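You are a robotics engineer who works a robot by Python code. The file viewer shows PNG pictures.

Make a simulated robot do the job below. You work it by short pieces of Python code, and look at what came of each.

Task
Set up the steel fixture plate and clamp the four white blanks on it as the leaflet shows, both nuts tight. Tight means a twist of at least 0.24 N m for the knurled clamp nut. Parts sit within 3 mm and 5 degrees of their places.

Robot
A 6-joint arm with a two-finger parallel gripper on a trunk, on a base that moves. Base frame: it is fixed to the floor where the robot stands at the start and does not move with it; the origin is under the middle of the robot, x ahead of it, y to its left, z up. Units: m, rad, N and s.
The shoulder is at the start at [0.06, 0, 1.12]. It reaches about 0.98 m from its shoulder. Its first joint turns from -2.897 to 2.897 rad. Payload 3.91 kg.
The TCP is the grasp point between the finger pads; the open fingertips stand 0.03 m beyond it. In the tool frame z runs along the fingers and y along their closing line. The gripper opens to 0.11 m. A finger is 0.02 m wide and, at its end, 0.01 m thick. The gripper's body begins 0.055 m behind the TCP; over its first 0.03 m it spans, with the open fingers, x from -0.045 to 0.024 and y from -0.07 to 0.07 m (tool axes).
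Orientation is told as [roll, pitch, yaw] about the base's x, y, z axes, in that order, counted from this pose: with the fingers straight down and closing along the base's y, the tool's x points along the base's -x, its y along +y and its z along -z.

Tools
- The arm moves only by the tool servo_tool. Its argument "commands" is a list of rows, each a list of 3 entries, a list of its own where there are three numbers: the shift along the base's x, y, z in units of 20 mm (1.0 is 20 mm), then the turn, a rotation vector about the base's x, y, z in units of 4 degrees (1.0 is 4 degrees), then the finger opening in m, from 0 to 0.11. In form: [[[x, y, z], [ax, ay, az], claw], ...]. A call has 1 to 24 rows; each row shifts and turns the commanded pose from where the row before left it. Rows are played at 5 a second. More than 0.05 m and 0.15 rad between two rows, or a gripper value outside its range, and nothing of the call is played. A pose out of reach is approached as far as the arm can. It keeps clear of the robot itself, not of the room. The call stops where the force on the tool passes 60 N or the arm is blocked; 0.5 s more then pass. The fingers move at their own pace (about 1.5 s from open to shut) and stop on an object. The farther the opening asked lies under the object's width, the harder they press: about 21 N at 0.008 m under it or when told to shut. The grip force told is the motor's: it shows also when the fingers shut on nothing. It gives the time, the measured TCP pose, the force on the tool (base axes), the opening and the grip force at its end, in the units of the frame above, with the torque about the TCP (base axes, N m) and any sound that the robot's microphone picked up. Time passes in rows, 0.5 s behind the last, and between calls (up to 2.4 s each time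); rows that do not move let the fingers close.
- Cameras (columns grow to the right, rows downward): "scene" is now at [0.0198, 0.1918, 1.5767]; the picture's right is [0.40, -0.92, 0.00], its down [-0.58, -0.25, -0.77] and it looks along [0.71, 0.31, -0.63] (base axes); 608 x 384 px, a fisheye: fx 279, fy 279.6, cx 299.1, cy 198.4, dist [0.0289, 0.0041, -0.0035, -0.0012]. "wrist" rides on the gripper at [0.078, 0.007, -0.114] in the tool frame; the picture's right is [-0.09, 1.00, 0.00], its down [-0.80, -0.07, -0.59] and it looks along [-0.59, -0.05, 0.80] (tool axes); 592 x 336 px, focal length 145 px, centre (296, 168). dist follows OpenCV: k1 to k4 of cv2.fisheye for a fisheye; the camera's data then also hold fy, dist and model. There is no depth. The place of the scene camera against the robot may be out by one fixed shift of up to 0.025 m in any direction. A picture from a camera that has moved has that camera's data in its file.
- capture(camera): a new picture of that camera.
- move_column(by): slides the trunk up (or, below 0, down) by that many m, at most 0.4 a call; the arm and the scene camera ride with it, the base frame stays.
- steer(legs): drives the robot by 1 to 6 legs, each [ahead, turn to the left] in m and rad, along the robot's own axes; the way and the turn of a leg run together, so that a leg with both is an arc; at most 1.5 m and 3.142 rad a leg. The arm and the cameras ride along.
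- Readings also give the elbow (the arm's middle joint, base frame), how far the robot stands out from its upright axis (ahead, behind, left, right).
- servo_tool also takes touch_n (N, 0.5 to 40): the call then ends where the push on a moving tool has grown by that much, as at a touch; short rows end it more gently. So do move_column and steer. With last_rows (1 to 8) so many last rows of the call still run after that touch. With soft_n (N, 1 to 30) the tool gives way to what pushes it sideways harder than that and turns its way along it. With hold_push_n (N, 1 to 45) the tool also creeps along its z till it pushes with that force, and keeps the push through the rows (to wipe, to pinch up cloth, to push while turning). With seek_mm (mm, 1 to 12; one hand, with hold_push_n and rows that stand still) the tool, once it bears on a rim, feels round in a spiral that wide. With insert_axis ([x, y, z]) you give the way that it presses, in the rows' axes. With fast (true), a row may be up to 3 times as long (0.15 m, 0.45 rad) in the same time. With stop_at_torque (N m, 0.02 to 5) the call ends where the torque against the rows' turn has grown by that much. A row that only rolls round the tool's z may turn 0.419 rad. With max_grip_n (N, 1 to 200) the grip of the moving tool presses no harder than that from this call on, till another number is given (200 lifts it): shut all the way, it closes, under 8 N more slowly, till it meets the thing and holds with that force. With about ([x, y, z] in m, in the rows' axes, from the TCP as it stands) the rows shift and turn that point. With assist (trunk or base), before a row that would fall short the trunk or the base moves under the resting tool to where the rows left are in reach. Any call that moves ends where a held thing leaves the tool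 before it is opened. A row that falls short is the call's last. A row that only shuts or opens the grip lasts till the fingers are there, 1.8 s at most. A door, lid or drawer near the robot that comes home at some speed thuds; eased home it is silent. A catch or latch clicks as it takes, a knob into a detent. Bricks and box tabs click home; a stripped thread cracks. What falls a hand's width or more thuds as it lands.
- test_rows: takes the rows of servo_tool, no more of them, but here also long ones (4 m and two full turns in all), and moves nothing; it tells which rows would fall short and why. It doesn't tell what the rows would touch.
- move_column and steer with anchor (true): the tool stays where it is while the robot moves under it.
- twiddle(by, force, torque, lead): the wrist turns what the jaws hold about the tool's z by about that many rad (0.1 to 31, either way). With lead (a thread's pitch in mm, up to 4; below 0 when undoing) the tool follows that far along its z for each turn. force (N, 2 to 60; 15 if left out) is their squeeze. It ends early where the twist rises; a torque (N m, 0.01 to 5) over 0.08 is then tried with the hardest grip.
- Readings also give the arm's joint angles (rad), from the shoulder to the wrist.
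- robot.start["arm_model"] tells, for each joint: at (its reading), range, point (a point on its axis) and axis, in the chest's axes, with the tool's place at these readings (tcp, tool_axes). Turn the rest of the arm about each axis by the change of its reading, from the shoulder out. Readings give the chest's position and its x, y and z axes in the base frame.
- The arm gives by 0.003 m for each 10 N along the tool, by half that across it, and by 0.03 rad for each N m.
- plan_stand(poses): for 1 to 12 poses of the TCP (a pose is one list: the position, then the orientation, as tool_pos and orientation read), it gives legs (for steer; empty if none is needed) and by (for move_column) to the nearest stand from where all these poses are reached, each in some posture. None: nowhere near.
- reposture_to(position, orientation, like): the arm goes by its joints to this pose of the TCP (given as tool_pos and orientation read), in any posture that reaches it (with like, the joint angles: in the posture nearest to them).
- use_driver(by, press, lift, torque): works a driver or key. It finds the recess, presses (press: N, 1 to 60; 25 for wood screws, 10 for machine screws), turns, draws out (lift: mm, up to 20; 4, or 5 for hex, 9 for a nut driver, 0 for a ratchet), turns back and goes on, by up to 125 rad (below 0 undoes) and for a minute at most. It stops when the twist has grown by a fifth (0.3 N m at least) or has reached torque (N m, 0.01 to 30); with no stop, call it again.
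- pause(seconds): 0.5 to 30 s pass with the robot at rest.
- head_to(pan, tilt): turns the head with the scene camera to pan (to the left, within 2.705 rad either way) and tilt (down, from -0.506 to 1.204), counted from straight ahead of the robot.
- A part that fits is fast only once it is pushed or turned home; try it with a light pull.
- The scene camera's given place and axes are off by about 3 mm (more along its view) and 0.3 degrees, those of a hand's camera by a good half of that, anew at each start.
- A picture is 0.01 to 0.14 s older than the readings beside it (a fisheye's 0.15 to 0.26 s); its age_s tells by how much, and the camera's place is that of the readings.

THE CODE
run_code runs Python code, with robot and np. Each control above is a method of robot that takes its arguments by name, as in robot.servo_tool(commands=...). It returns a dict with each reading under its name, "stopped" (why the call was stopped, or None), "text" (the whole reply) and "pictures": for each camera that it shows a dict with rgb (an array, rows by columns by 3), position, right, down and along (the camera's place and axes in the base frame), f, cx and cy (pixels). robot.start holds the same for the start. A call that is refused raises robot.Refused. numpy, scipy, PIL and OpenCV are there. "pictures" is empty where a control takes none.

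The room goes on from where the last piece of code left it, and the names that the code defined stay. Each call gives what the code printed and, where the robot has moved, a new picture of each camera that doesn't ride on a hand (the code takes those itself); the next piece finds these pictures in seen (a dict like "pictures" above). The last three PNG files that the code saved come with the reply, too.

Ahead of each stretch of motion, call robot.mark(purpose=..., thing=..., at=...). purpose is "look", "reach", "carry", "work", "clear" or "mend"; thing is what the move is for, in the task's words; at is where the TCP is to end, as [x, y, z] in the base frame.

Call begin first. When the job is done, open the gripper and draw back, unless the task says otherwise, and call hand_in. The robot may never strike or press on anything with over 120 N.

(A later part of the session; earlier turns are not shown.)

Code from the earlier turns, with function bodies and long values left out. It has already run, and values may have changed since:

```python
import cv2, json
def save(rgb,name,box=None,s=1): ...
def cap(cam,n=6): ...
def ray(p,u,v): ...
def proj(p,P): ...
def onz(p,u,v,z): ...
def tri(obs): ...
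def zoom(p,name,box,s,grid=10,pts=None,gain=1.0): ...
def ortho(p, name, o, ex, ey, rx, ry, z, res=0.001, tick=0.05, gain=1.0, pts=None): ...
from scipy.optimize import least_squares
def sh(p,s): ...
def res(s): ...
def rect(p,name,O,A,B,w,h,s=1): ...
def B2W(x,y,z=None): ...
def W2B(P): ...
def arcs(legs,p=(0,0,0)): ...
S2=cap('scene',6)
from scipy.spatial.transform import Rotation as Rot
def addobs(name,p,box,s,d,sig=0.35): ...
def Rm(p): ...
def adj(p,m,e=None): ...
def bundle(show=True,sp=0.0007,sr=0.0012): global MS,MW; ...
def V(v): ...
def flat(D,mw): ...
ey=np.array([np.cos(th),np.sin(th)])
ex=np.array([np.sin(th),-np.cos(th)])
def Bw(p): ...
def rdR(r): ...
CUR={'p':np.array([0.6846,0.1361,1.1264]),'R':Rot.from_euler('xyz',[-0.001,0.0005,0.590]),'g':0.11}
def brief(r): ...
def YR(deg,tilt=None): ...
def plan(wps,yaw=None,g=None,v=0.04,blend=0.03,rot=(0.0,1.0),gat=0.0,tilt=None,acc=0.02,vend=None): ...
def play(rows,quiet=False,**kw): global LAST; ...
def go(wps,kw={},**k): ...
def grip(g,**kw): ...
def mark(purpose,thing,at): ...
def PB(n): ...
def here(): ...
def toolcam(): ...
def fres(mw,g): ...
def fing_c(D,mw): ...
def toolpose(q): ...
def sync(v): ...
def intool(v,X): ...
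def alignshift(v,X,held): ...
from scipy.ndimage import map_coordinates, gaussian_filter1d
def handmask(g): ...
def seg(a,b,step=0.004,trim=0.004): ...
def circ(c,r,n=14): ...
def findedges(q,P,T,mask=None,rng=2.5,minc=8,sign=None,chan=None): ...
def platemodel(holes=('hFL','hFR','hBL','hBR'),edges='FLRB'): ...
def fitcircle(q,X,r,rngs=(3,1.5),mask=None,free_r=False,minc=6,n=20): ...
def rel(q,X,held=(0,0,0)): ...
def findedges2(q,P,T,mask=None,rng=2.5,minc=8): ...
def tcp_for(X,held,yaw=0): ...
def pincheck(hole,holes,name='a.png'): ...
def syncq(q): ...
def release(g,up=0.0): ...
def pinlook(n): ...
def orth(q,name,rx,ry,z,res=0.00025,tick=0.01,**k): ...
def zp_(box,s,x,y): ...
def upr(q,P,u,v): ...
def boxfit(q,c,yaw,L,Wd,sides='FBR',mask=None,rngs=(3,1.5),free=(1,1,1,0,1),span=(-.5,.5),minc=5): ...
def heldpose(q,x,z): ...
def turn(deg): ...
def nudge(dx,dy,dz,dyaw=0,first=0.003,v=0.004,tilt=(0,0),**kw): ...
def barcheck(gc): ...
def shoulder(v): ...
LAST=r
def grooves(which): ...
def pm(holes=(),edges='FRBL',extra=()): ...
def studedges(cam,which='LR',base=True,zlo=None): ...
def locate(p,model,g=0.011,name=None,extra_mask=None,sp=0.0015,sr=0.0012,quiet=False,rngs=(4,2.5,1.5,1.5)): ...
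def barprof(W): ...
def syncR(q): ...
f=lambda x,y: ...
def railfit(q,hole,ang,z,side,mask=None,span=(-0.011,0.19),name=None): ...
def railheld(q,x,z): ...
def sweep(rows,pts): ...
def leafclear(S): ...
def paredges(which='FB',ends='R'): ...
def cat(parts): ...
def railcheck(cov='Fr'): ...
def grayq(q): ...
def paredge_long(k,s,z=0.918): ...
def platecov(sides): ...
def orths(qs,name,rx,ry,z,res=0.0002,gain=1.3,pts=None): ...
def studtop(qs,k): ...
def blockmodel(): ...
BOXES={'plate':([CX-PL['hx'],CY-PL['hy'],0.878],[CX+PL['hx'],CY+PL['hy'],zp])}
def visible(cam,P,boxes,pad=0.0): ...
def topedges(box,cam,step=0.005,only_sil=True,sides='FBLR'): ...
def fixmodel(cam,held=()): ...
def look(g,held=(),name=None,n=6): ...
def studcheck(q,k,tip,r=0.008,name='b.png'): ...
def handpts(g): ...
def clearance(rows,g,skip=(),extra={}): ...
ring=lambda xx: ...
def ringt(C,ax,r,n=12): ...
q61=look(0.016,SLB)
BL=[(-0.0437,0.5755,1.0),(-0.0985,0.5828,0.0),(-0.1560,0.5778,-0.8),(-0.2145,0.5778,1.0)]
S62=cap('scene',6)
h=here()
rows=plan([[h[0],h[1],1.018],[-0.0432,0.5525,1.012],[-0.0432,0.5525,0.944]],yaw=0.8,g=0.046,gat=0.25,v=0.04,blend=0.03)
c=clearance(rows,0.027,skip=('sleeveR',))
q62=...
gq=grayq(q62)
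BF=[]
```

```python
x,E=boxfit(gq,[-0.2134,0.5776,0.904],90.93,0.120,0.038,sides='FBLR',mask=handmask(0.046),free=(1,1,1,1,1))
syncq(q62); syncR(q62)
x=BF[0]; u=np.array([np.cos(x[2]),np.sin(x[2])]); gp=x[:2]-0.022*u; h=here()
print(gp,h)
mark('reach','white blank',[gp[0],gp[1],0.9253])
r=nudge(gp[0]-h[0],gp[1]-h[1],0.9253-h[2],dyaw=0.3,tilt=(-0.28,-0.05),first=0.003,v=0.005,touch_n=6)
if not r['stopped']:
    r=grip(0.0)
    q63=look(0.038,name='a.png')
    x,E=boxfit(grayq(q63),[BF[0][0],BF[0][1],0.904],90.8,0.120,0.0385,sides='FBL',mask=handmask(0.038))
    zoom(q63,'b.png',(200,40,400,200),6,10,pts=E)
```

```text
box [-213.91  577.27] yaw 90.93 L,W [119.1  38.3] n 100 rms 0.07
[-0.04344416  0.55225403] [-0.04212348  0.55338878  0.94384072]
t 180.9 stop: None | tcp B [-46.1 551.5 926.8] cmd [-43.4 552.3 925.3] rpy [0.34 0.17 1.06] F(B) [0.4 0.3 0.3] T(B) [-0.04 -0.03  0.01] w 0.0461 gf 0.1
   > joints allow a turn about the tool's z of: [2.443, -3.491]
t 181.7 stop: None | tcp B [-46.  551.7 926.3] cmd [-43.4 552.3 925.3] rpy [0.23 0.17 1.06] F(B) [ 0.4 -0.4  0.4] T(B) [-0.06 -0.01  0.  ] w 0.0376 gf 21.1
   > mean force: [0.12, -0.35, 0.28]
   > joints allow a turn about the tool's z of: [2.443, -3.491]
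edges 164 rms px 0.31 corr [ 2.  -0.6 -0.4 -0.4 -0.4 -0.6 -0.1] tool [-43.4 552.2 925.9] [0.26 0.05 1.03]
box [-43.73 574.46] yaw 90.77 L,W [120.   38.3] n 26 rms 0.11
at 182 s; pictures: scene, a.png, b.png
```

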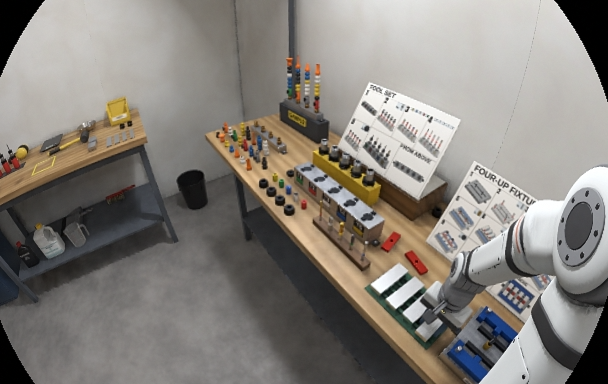

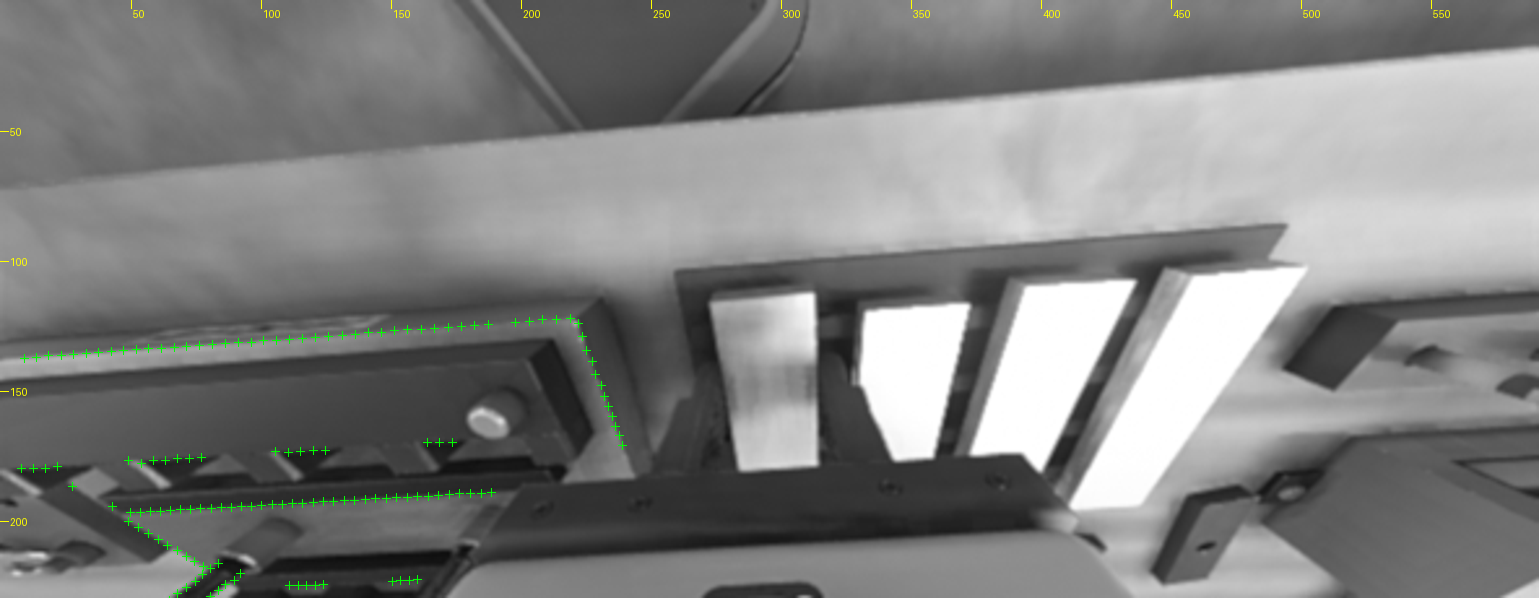

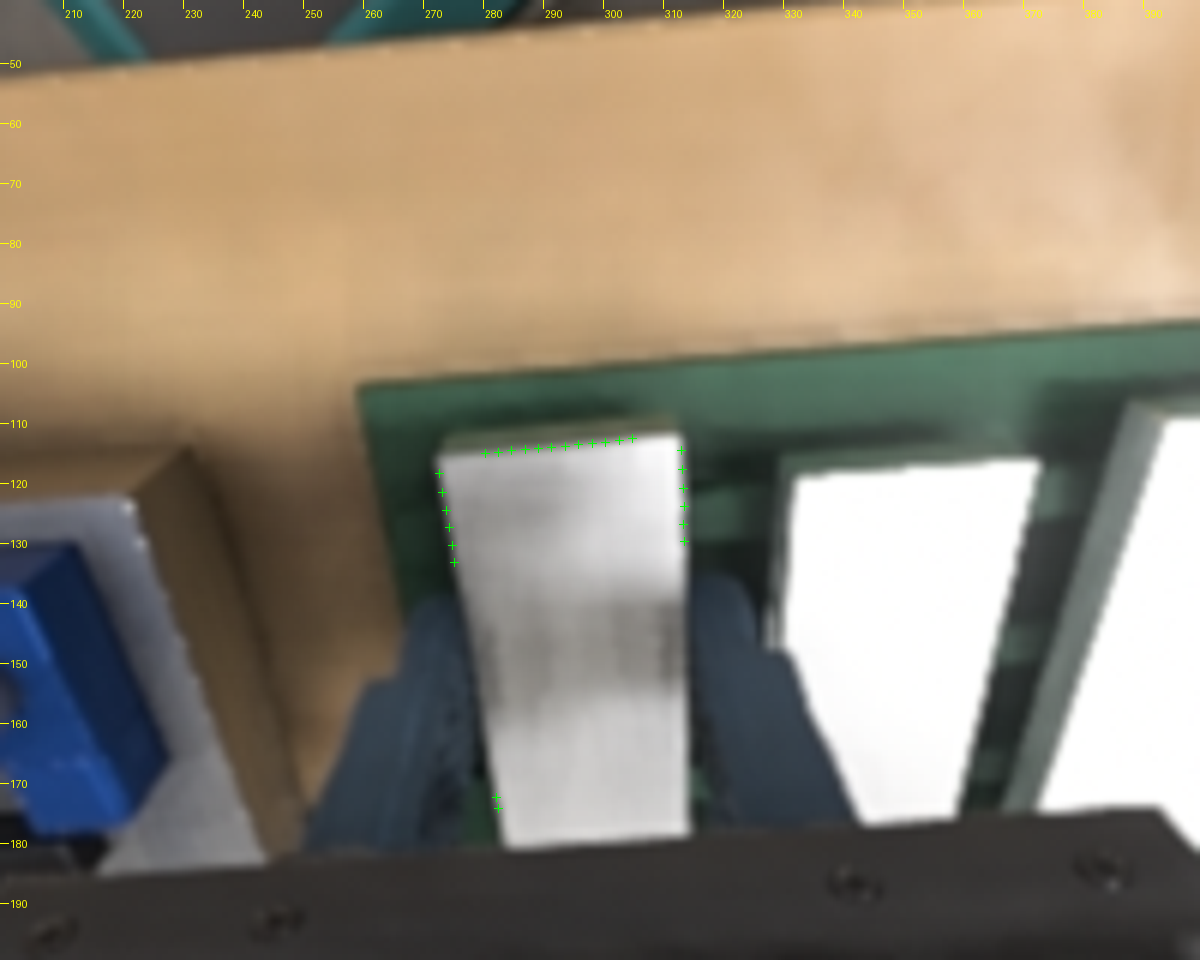

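```python
BLL=0.1195; BLW=0.038; BLT=0.012
def blankheld(q,x,z):
    """near top edge's middle and the blank's axes in the tool frame"""
    t,R=toolpose(q); u=np.array([np.cos(x[2]),np.sin(x[2])]); n=x[:2]-u*x[3]/2
    U=np.r_[B2W(*u),0]; Zv=np.array([0,0,1.]); V_=np.cross(U,Zv)
    return R.T@(Bw([n[0],n[1],z])-t), R.T@np.array([V_,U,Zv]).T
def blankpts(H):
    n,A=H
    return np.array([n+A@np.array([a,b,c]) for a in np.linspace(-BLW/2,BLW/2,9) for b in np.linspace(0,BLL,25) for c in (0,-BLT)])
def clear2(rows,pts,skip=(),extra={}):
    S=sweep(rows,pts).reshape(-1,3); out={}
    for k,(lo,hi) in {**BOXES,**extra}.items():
        if k in skip: continue
        lo=np.array(lo,float);hi=np.array(hi,float)
        if k.startswith('stud'): lo=lo-[0.0012,0.0012,0]; hi=hi+[0.0012,0.0012,0]
        out[k]=np.linalg.norm(np.maximum(np.maximum(lo-S,S-hi),0),axis=1).min()
    print('held',{k:round(float(v)*1000,1) for k,v in sorted(out.items(),key=lambda a:a[1])[:5]}); return min(out.values())
def blanktarget(H,px,ny,ztop):
    """tool yaw, tilt and TCP that put the blank level with its near top edge at (px,ny,ztop)"""
    n,A=H; Wd=np.array([np.r_[ex[:2],0],np.r_[ey[:2],0],[0,0,1]]).T; Rt=Wd@A.T
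    Rr=Rot.from_matrix(Rt@np.diag([-1,1,-1])); rv=(Rr*YR(0).inv()).as_rotvec()
    return W2B(Bw([px,ny,ztop])-Rt@n), np.degrees(rv[2]), np.degrees(W2B(rv)[:2])
H1=blankheld(q63,x,0.904); print(np.round(H1[0]*1000,1)); 
T,yw,tl=blanktarget(H1,0.246,0.5524,0.9445); print(np.round(T*1000,1),yw,tl)
syncq(q63); syncR(q63); h=here()
rows=plan([[h[0],h[1],1.012],[T[0],T[1],1.014],T],yaw=yw,tilt=tl,v=0.028,blend=0.03,acc=0.012)
c=min(clearance(rows,0.038),clear2(rows,blankpts(H1))); print(len(rows))
if c>0.002:
    mark('carry','white blank',[T[0],T[1],T[2]-0.0145])
    play(rows)
    hb=[(blankpts(H1).min(0),blankpts(H1).max(0))]
    q64=look(0.038,held=hb,name='a.png')
    zoom(q64,'b.png',(200,40,400,200),6,10)
```

```text
[37.7  0.1 22. ]
[246.  590.2 966.4] 0.26193860848959627 [-0.04735021  0.25618365]
{'sleeveR': 8.0, 'studR': 8.2, 'toothF1': 16.9, 'toothF2': 16.9, 'parF': 19.5} lowest 898.8 leaflet 225
held {'sleeveR': 2.6, 'railF': 4.4, 'railB': 4.5, 'toothF1': 4.6, 'toothB1': 4.6}
17
t 185.6 stop: None | tcp B [243.9 588.7 966. ] cmd [246.  590.2 966.4] rpy [0.23 0.29 0.54] F(B) [-0.6  0.6 -1.3] T(B) [-0.01 -0.04  0.  ] w 0.0376 gf 21.2
   > joints allow a turn about the tool's z of: [3.316, -2.618]
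edges 176 rms px 0.27 corr [ 0.6  0.4  0.7  0.4 -0.5  1.  -0. ] tool [246.7 588.9 966.3] [0.16 0.34 0.56]
at 186 s; pictures: scene, a.png, b.png
```

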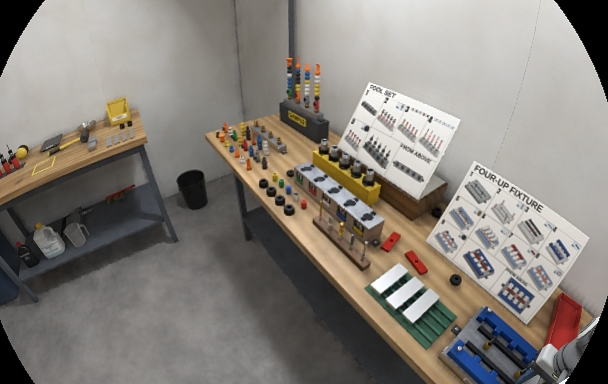

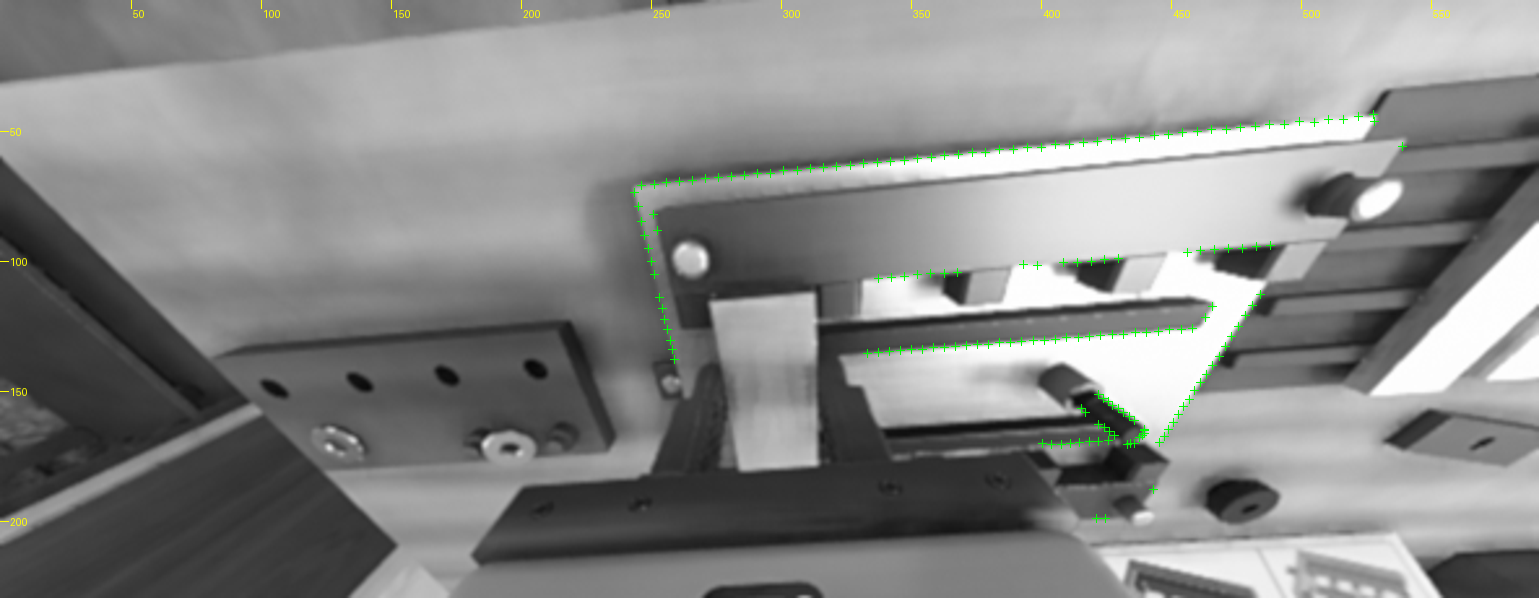

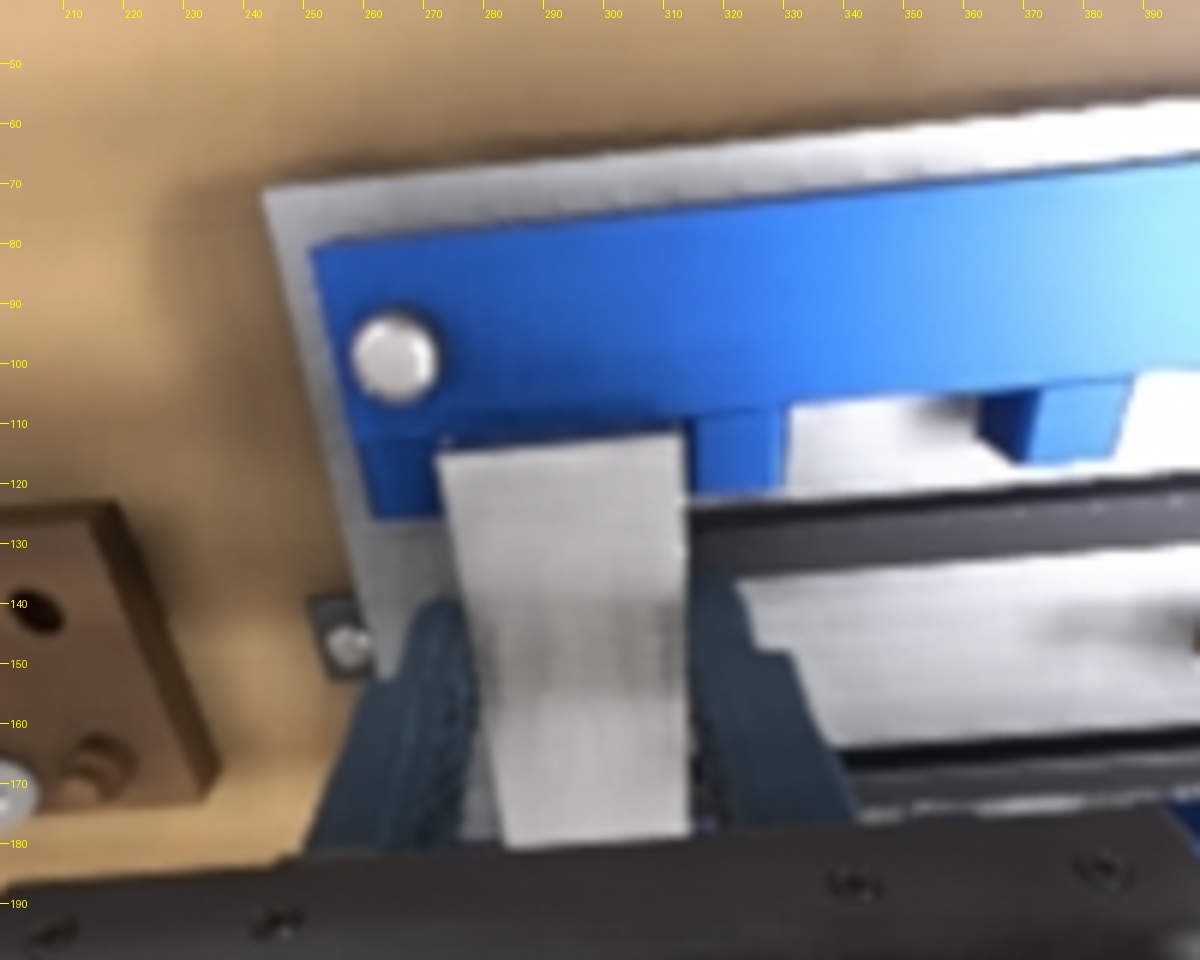

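```python
def edgeprof(q,P0,P1,dirv,rng=0.004,ch=None,n=30,step=0.0001):
    """mean brightness profile across a straight edge given in the bench frame"""
    s=np.arange(-rng,rng+1e-9,step); img=q['rgb'].astype(float); img=img.mean(2) if ch is None else img[...,ch]
    pr=[]
    for d in s:
        P=np.array([Bw(np.array(P0)*(1-a)+np.array(P1)*a+np.array(dirv)*d) for a in np.linspace(0,1,n)]); uv=proj(q,P)
        pr.append(map_coordinates(img,[uv[:,1],uv[:,0]],order=1).mean())
    pr=np.array(pr); g=np.gradient(gaussian_filter1d(pr,4)); i=np.argmax(abs(g[8:-8]))+8
    return s[i],pr
def blankcheck(q,H,px,name='b.png'):
    t,R=toolpose(q); n=W2B(t+R@H[0]); U=W2B(R@H[1][:,1]); yaw=np.degrees(np.arctan2(U[1],U[0]))
    c=n+U*BLL/2
    x,E=boxfit(grayq(q),[c[0],c[1],n[2]],yaw,BLL,BLW,sides='FBL',mask=handmask(0.038))
    u=np.array([np.cos(x[2]),np.sin(x[2])]); ne=x[:2]-u*BLL/2
    print('near edge: by grip',np.round(n*1000,2),'by picture',np.round(ne*1000,2),'yaw',round(yaw-90,2),'slope deg',round(np.degrees(U[2]),2),'cross',round(np.degrees(W2B(R@H[1][:,0])[2]),2))
    for p in (0.0722,0.1302,0.1882,0.2462):
        if abs(p-px)>0.01:
            d,pr=edgeprof(q,[p-0.008,0.5516,0.9281],[p+0.008,0.5516,0.9281],[0,1,0],ch=0,rng=0.003); print('  spine edge at',p,round((0.5516+d)*1000,2),np.round(pr[[0,-1]]))
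    P=[Bw([px+s*0.0205,y,0.9281]) for s in(-1,1) for y in np.linspace(0.5516,0.5656,5)]+[Bw([px+a,0.5516,0.9281]) for a in np.linspace(-0.02,0.02,9)]
    zoom(q,name,(250,95,340,150),13,10,pts=list(proj(q,np.array(P))),gain=1.4)
    return n,ne,yaw-90
n,ne,yy=blankcheck(q64,H1,0.2462)
```

```text
box [246.23 610.65] yaw 90.53 L,W [119.5  38.3] n 27 rms 0.08
near edge: by grip [246.92 551.07 944.52] by picture [246.78 550.9 ] yaw 0.3 slope deg -0.29 cross 0.1
  spine edge at 0.0722 551.8 [172.  59.]
  spine edge at 0.1302 551.8 [177. 130.]
  spine edge at 0.1882 552.2 [ 88. 194.]
at 186 s; pictures: b.png
```

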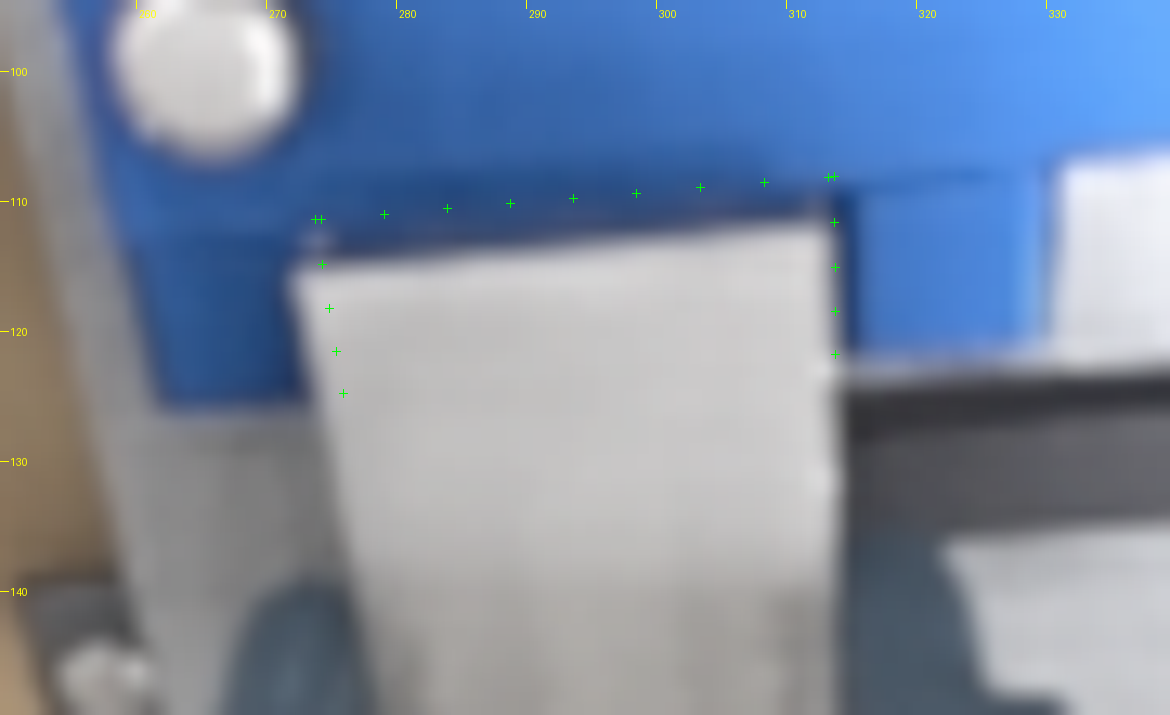

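```python
syncq(q64); syncR(q64); h=here()
mark('carry','white blank',[h[0]-0.0004,h[1]+0.0017,0.952])
r=nudge(-0.0004,0.0017,0.9495-h[2],dyaw=-0.35,first=0.0015,v=0.003,touch_n=5)
q65=look(0.038,held=hb)
n,ne,yy=blankcheck(q65,H1,0.2462)
```

```text
t 187.3 stop: stopped in row 6: the force on the tool changed by as much as was asked; the commanded pose now lies on the row's line, as far along as the tool got | tcp B [242.9 590.9 956.6] cmd [242.9 590.9 956.6] rpy [0.11 0.11 0.03] F(B) [ 0.3 -0.2 -0.8] T(B) [-0.03 -0.01 -0.03] w 0.0376 gf 20.7
   > joints allow a turn about the tool's z of: [3.316, -2.618]
   > stopped in row 6: the force on the tool changed by as much as was asked; the commanded pose now lies on the row's line, as far along as the tool got
edges 178 rms px 0.28 corr [ 1.  -0.7 -0.4 -0.2 -0.5  0.9 -0.1] tool [245.  591.3 957.4] [ 0.01 -0.05  0.01]
box [245.38 612.32] yaw 89.31 L,W [119.5  37.7] n 28 rms 0.21
near edge: by grip [244.92 553.61 935.34] by picture [244.66 552.57] yaw -0.26 slope deg 0.1 cross 0.25
  spine edge at 0.0722 551.8 [163.  52.]
  spine edge at 0.1302 551.6 [176. 135.]
  spine edge at 0.1882 552.3 [ 87. 199.]
at 187 s; pictures: scene, b.png
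```

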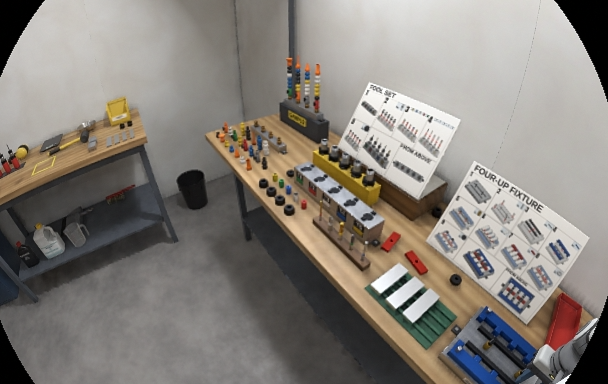

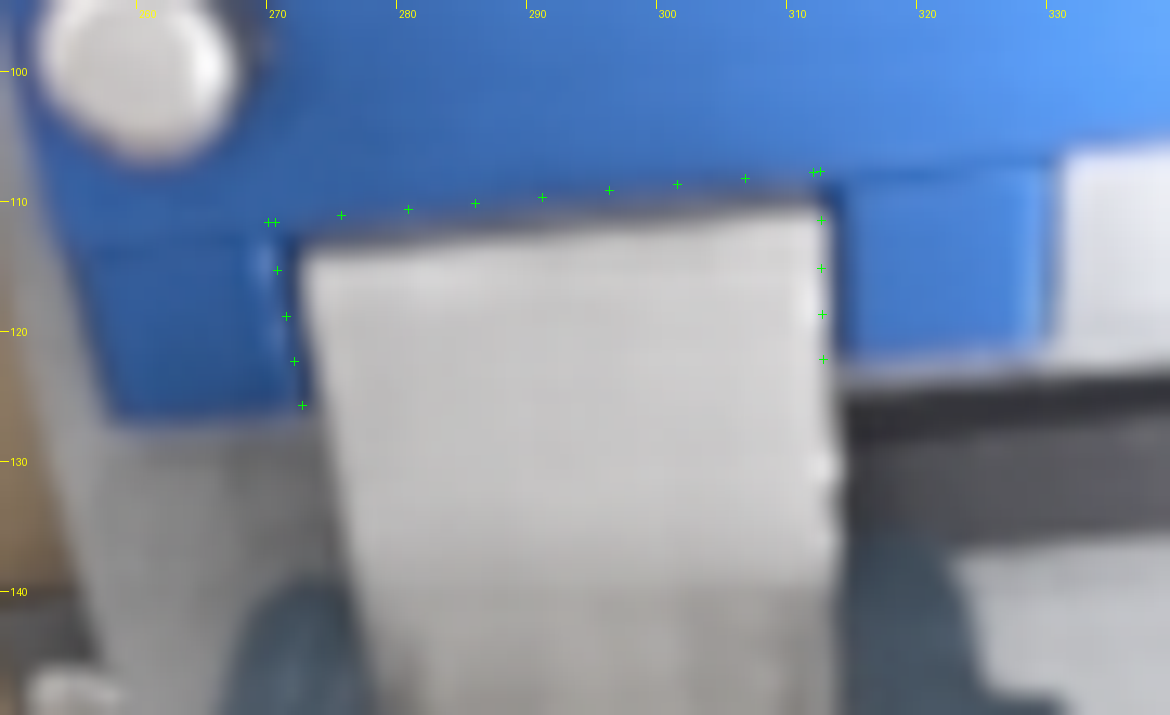

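```python
def blankpose(q,n0,yaw0=0,slope0=0,W_=0.0383,g=0.038,name=None,L=0.085,mask=None):
    gq=grayq(q); x=np.array([n0[0],n0[1],n0[2],np.radians(yaw0),np.radians(slope0)]); x0=x.copy()
    def model(x):
        U=np.array([-np.sin(x[3])*np.cos(x[4]),np.cos(x[3])*np.cos(x[4]),np.sin(x[4])]); V_=np.array([np.cos(x[3]),np.sin(x[3]),0]); P=[];T=[]
        for s in(-1,1):
            for a in np.arange(0.003,L,0.002): P.append(x[:3]+a*U+s*W_/2*V_); T.append(U)
        for a in np.linspace(-.015,.015,14): P.append(x[:3]+a*V_); T.append(V_)
        return np.array([Bw(p) for p in P]),np.array([Bw(t) for t in T])
    m=np.zeros((336,592),np.uint8); cv2.fillPoly(m,[np.array([[196,182],[396,170],[418,200],[466,258],[464,290],[430,336],[160,336],[139,280],[176,210]],np.int32)],1)
    for rng in (2.5,1.5):
        P,T=model(x); I,E,N=findedges(gq,P,T,m,rng=rng,minc=10)
        o=least_squares(lambda x: np.r_[np.sum((proj(q,model(x)[0][I])-E)*N,1)/0.3,(x-x0)/np.array([.005,.005,.005,.1,.1])],x,x_scale=[.001]*3+[.01]*2,loss='cauchy'); x=o.x
    print('near edge',np.round(x[:3]*1000,2),'yaw',np.round(np.degrees(x[3]),2),'slope',np.round(np.degrees(x[4]),2),'n',len(I),'rms',np.round(np.median(abs(o.fun[:-5]))*.45,2))
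    if name: zoom(q,name,(240,90,360,190),10,10,pts=E,gain=1.3)
    return x
xa=blankpose(q63,[-0.0429,0.5145,0.904],0.77)
xb=blankpose(q64,[0.2468,0.551,0.9445],0.3)
xc=blankpose(q65,[0.2447,0.5526,0.934],-0.3,2,name='b.png')
S65=cap('scene',6); zoom(S65,'a.png',(470,290,580,384),10,10,gain=1.3)
zoom(q65,'c.png',(200,60,480,220),4.5,20,gain=1.3)
```

```text
near edge [-42.96 514.59 903.5 ] yaw 0.87 slope 0.68 n 85 rms 0.13
near edge [246.7  551.03 943.99] yaw 0.33 slope -0.36 n 86 rms 0.13
near edge [244.92 553.68 931.34] yaw 0.06 slope 5.64 n 83 rms 0.15
at 187 s; pictures: b.png, a.png, c.png
```

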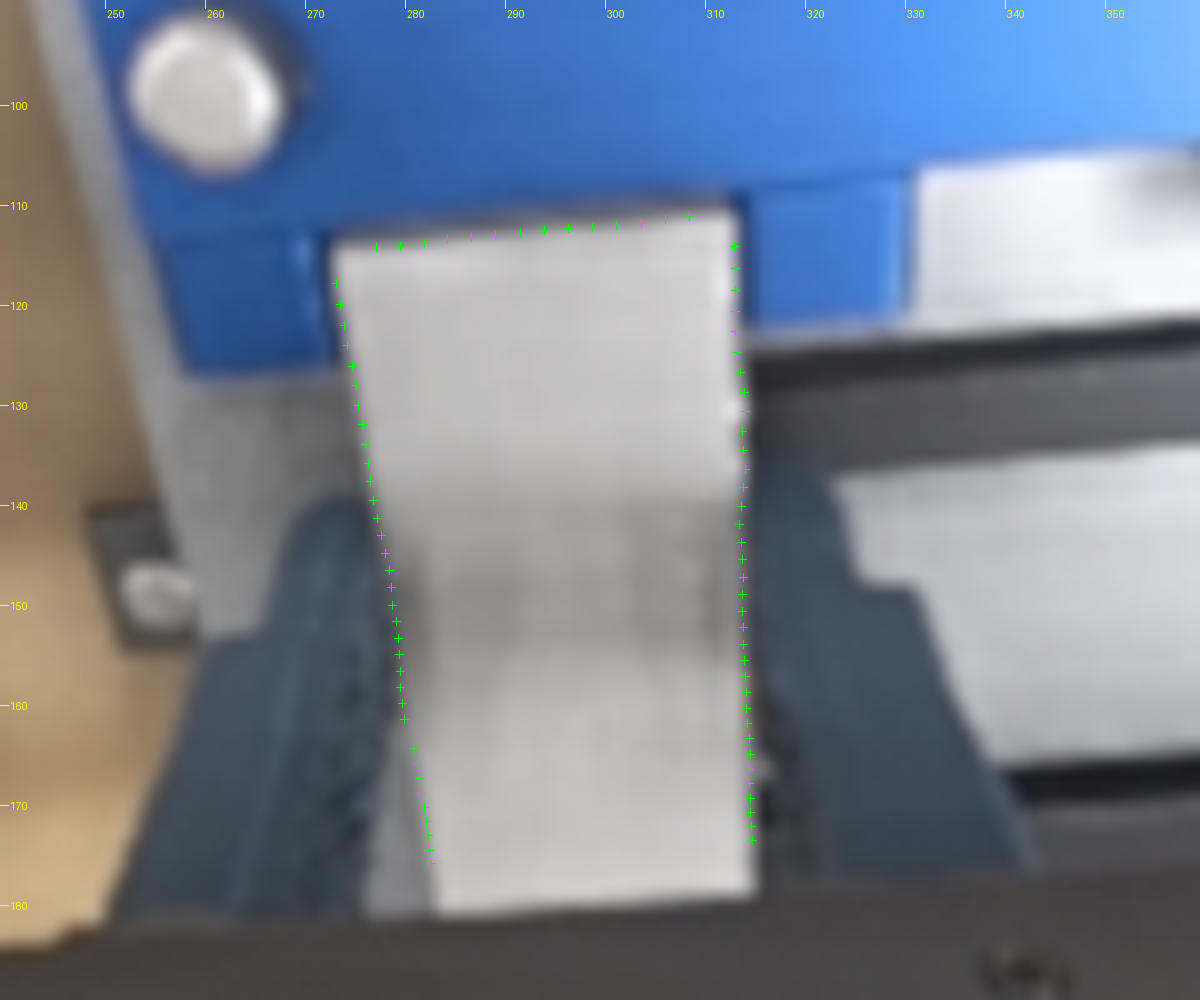

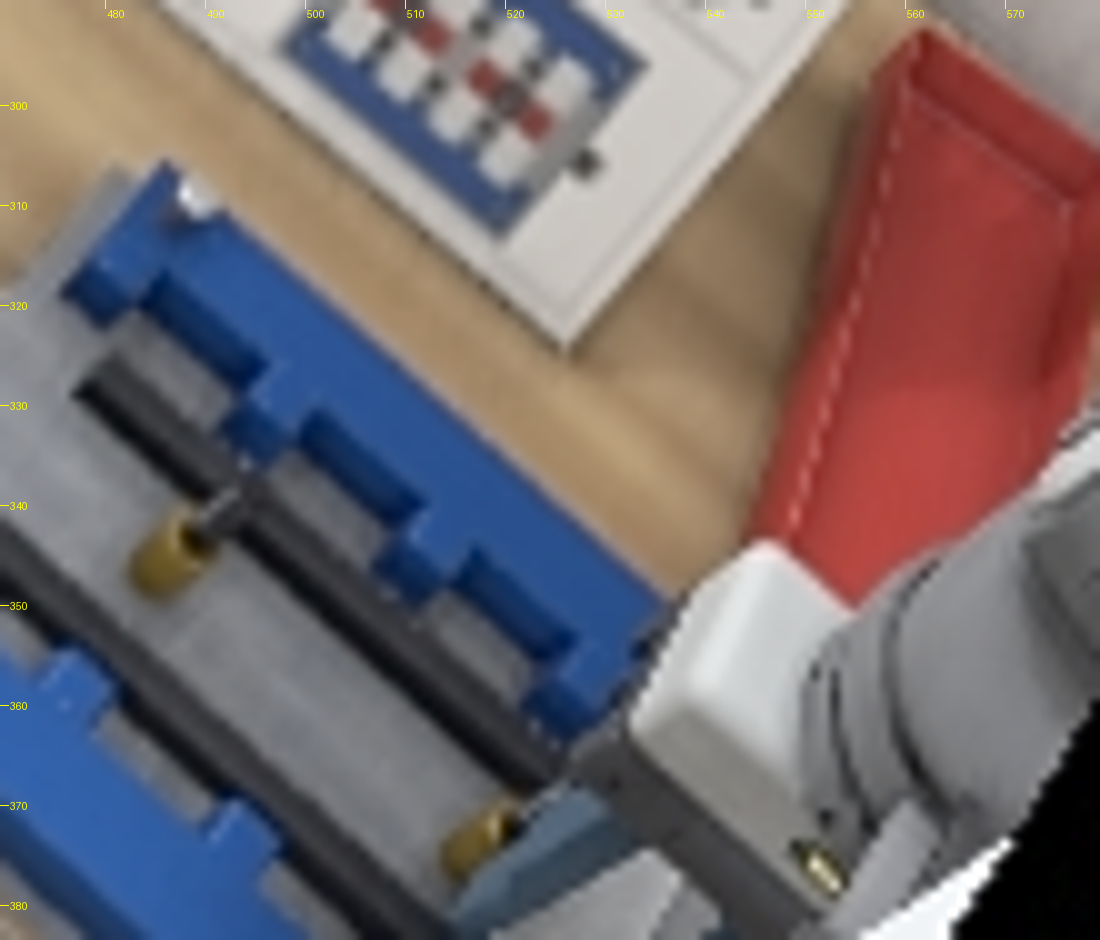

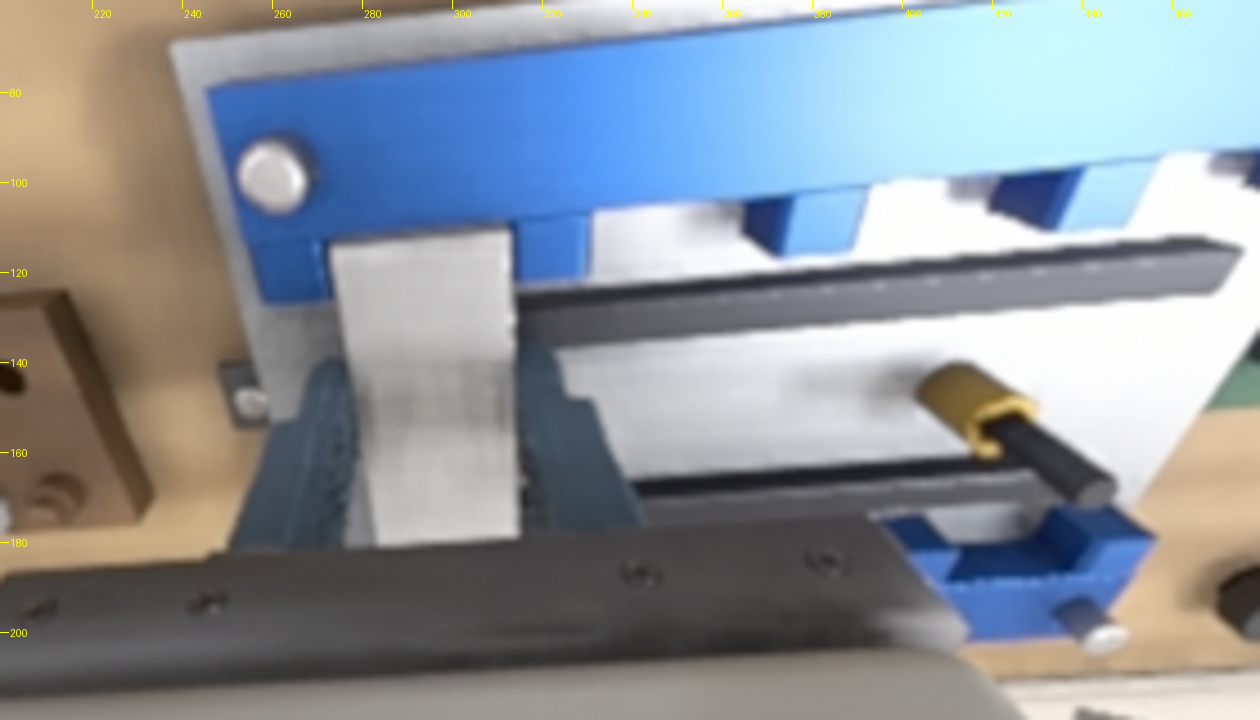

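```python
syncq(q65); syncR(q65); h=here()
mark('work','white blank',[h[0]+0.001,h[1]-0.002,h[2]])
rows=[[[float(a) for a in Bw([dx,dy,0])/0.02],[0,0,0],0.0] for dx,dy in ((0.0007,-0.0008),(0.0003,-0.0008),(0,-0.0008),(0,-0.0007))]
r=play(rows,touch_n=3)
q66=look(0.038,held=hb)
xd=blankpose(q66,[0.2457,0.5526,0.9313],0,5,name='b.png')
```

```text
t 189.0 stop: stopped in row 4: the force on the tool changed by as much as was asked; the commanded pose now lies on the row's line, as far along as the tool got | tcp B [244.5 589.1 957.2] cmd [244.5 589.1 957.2] rpy [0.11 0.11 0.03] F(B) [-0.4  0.1 -1. ] T(B) [-0.01 -0.03  0.02] w 0.0376 gf 21.4
   > joints allow a turn about the tool's z of: [3.316, -2.618]
   > stopped in row 4: the force on the tool changed by as much as was asked; the commanded pose now lies on the row's line, as far along as the tool got
edges 175 rms px 0.3 corr [ 1.2 -0.9 -0.1 -0.3 -0.3  0.8 -0.2] tool [245.3 588.8 957.3] [-0.01 -0.07  0.01]
near edge [245.24 551.17 931.15] yaw 0.08 slope 5.97 n 84 rms 0.12
at 189 s; pictures: scene, b.png
```

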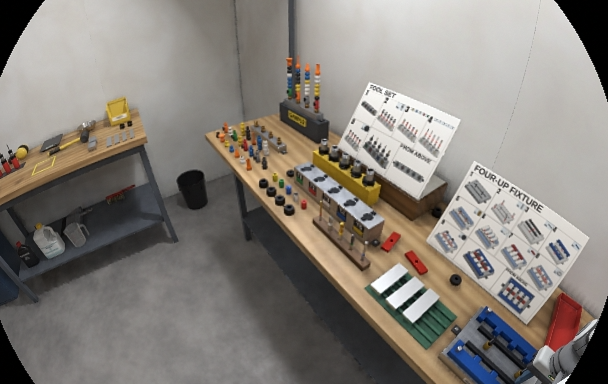

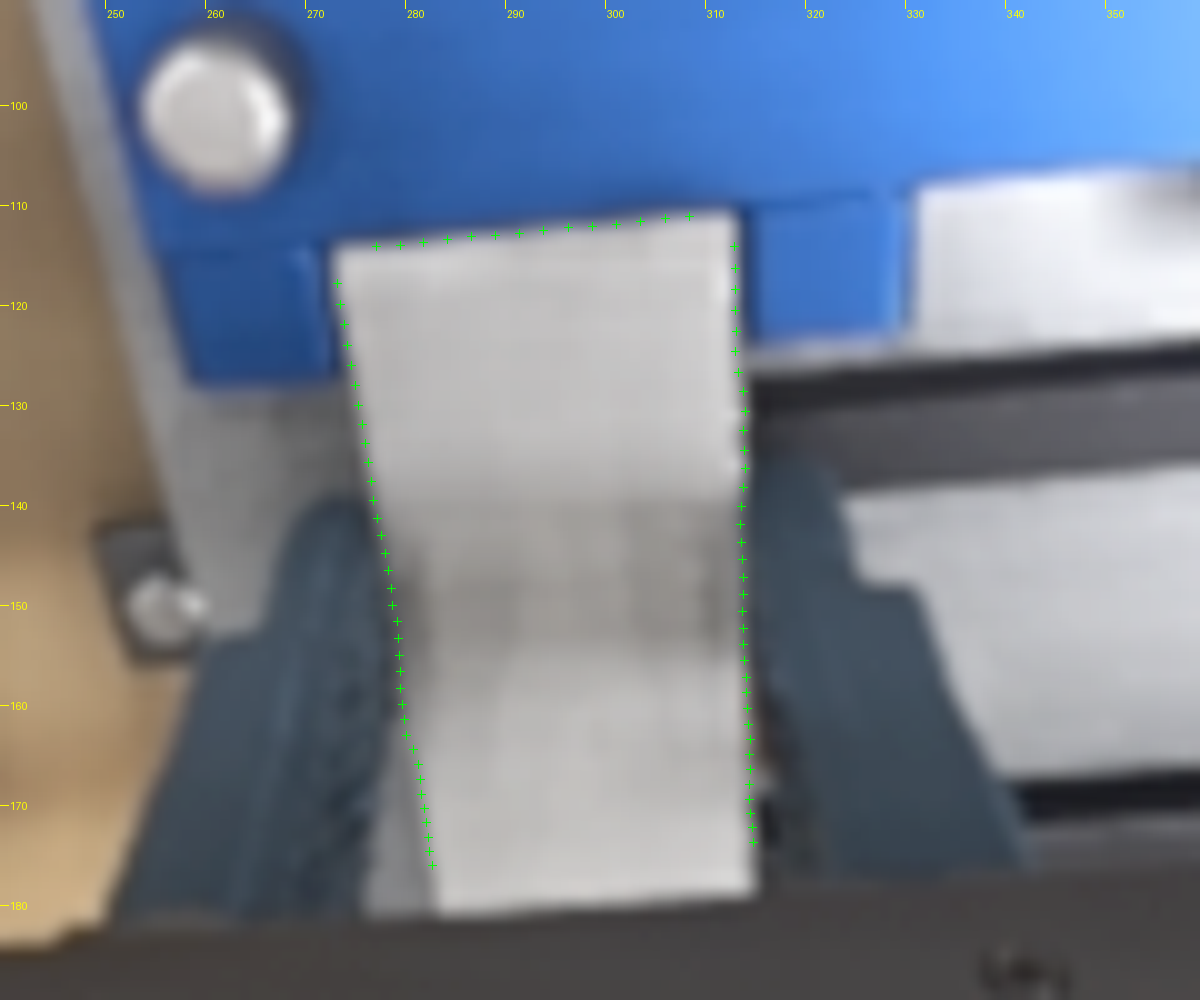

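```python
def pivot(Pv,deg,n,extra=(0,0,0),then=0.0,tv=0.0012):
    """rows that turn about the bench x axis through Pv (bench frame), then sink"""
    h=here(); d=h-np.array(Pv); rows=[]; prev=h
    for i in range(1,n+1):
        p=np.array(Pv)+Rot.from_euler('x',deg*i/n,degrees=True).apply(d)+np.array(extra)*min(1,2*i/n)
        rows.append([[float(a) for a in Bw(p-prev)/0.02],[float(a) for a in Bw([deg/n/4,0,0])],CUR['g']]); prev=p
    k=int(np.ceil(then/tv))
    return rows+[[[0,0,-then/k/0.02],[0,0,0],CUR['g']] for _ in range(k)]
syncq(q66); h=here()
mark('carry','white blank',[h[0]+0.0004,h[1]+0.003,0.952])
r=play(pivot([0.2455,0.5516,0.928],-5.5,4,extra=(0.0004,0.0002,0),then=0.0036),touch_n=4)
q67=look(0.038,held=hb)
xd=blankpose(q67,[0.2457,0.552,0.930],0,0.5,name='b.png')
```

```text
t 190.3 stop: stopped in row 4: the force on the tool changed by as much as was asked; the commanded pose now lies on the row's line, as far along as the tool got | tcp B [244.5 590.1 955.2] cmd [244.5 590.1 955.2] rpy [0.11 3.84 0.03] F(B) [-0.3  0.3 -1.5] T(B) [-0.06 -0.01  0.03] w 0.0376 gf 21.2
   > joints allow a turn about the tool's z of: [3.316, -2.618]
   > stopped in row 4: the force on the tool changed by as much as was asked; the commanded pose now lies on the row's line, as far along as the tool got
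edges 170 rms px 0.25 corr [ 1.3 -0.  -1.  -0.7 -0.6 -0.4 -0.1] tool [246.3 590.6 956.1] [0.13 3.72 0.07]
near edge [246.17 551.33 932.45] yaw 0.2 slope 2.87 n 83 rms 0.18
at 190 s; pictures: scene, b.png
```

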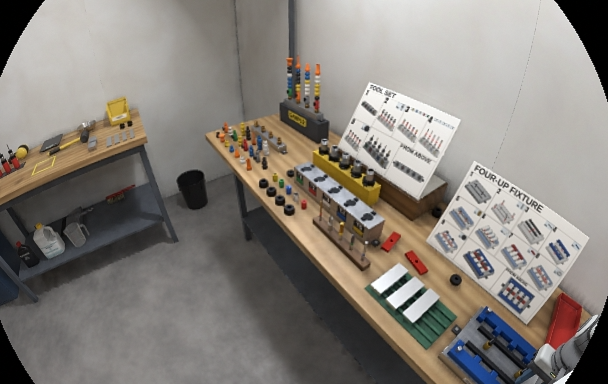

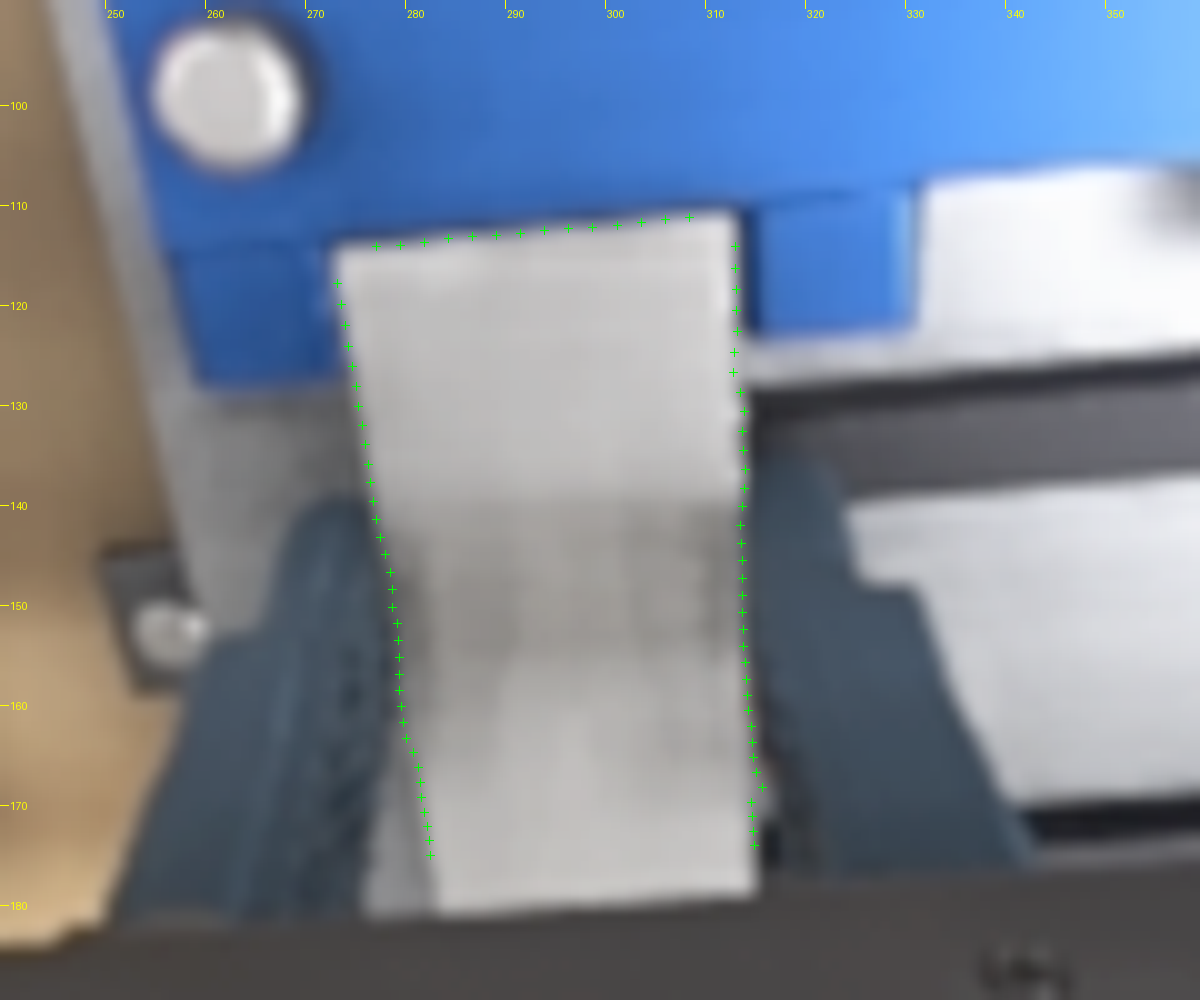

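```python
syncq(q67); h=here()
r=play(pivot([0.246,0.5516,0.928],-1.9,2,extra=(0.0,0.0005,-0.0005),then=0.004),touch_n=7)
q68=look(0.038,held=hb)
xd=blankpose(q68,[0.246,0.552,0.930],0,0.5,name='b.png')
```

```text
t 191.8 stop: stopped in row 5: the force on the tool changed by as much as was asked; the commanded pose now lies on the row's line, as far along as the tool got | tcp B [244.3 591.4 955.1] cmd [244.3 591.4 955.1] rpy [ 0.17  5.9  -0.03] F(B) [-0.   1.3  0.7] T(B) [-0.02 -0.01 -0.03] w 0.0376 gf 21.2
   > joints allow a turn about the tool's z of: [3.142, -2.618]
   > stopped in row 5: the force on the tool changed by as much as was asked; the commanded pose now lies on the row's line, as far along as the tool got
edges 229 rms px 0.25 corr [ 0.7 -0.1 -0.3 -0.4 -0.3  2.1 -0.3] tool [245.8 592.1 955.6] [ 0.07  5.9  -0.08]
near edge [245.65 551.88 932.72] yaw 0.02 slope 1.35 n 81 rms 0.17
at 192 s; pictures: scene, b.png
```

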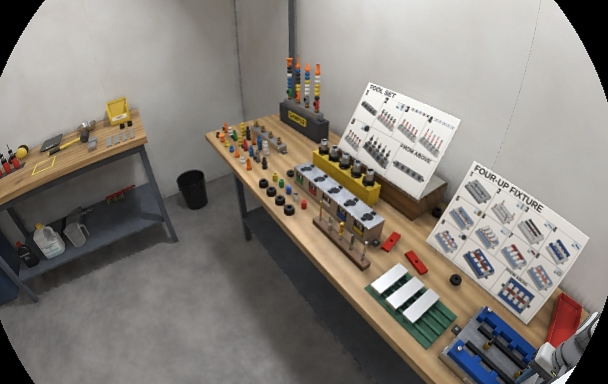

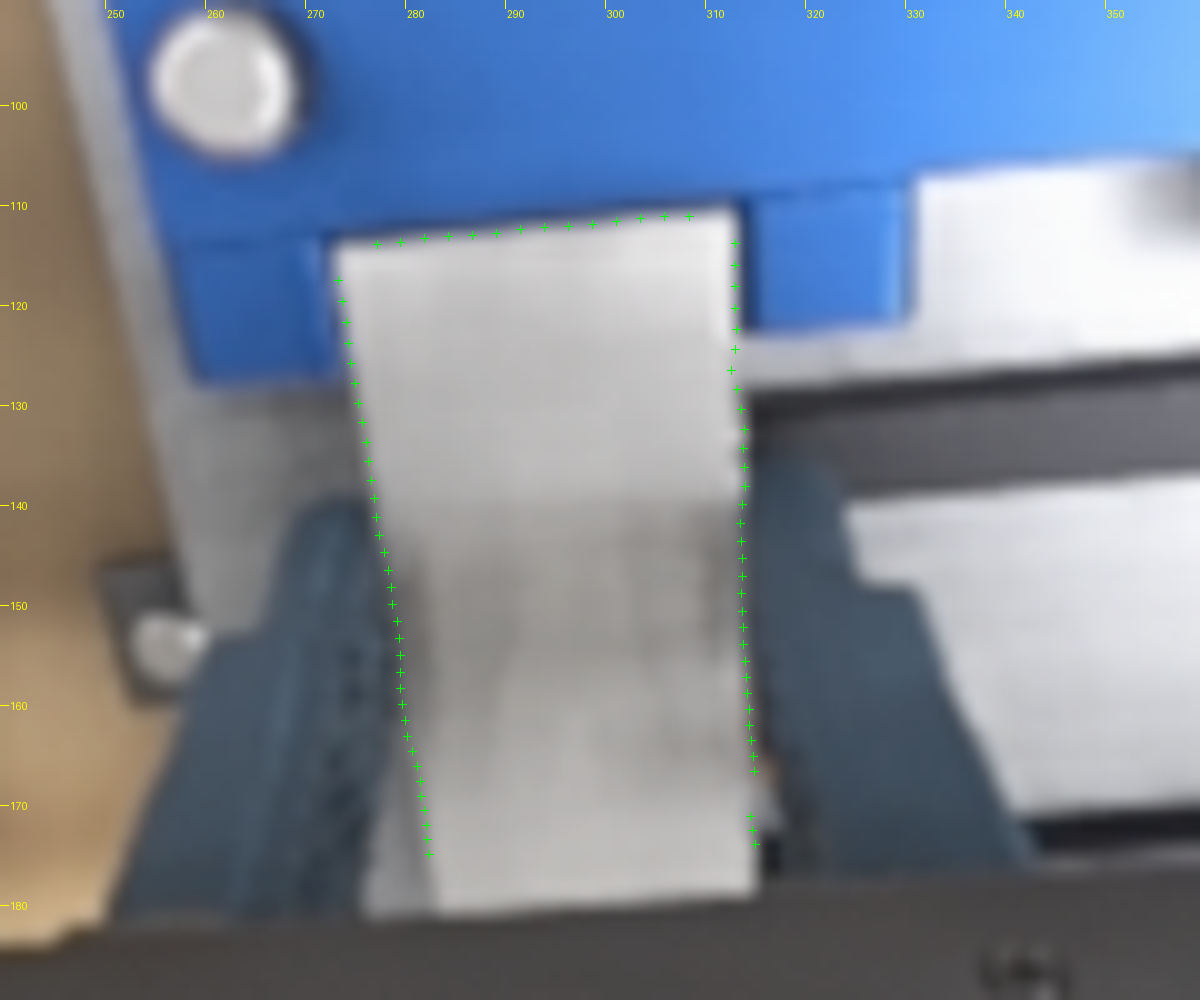

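```python
syncq(q68); h=here()
mark('clear','white blank',[h[0],h[1],1.0])
release(0.044)
q69=look(0.044,held=hb)
xd=blankpose(q69,[0.246,0.552,0.932],0,0.5,name='b.png'); brief(LAST)
```

```text
edges 226 rms px 0.26 corr [ 1.4 -0.1 -0.6 -0.8 -0.4  0.4 -0.3] tool [246.8 591.8 955.5] [0.32 6.24 0.02]
near edge [245.75 551.74 933.7 ] yaw 0.07 slope 0.09 n 81 rms 0.12
t 192.3 stop: None | tcp B [244.5 592.  954.6] cmd [245.8 592.1 955.6] rpy [0.34 6.3  0.03] F(B) [ 0.4 -0.6 -0.8] T(B) [-0.01 -0.02  0.04] w 0.0436 gf 0.1
   > mean force: [0.1, -0.2, -0.02]
   > joints allow a turn about the tool's z of: [3.142, -2.618]
at 192 s; pictures: scene, b.png
```

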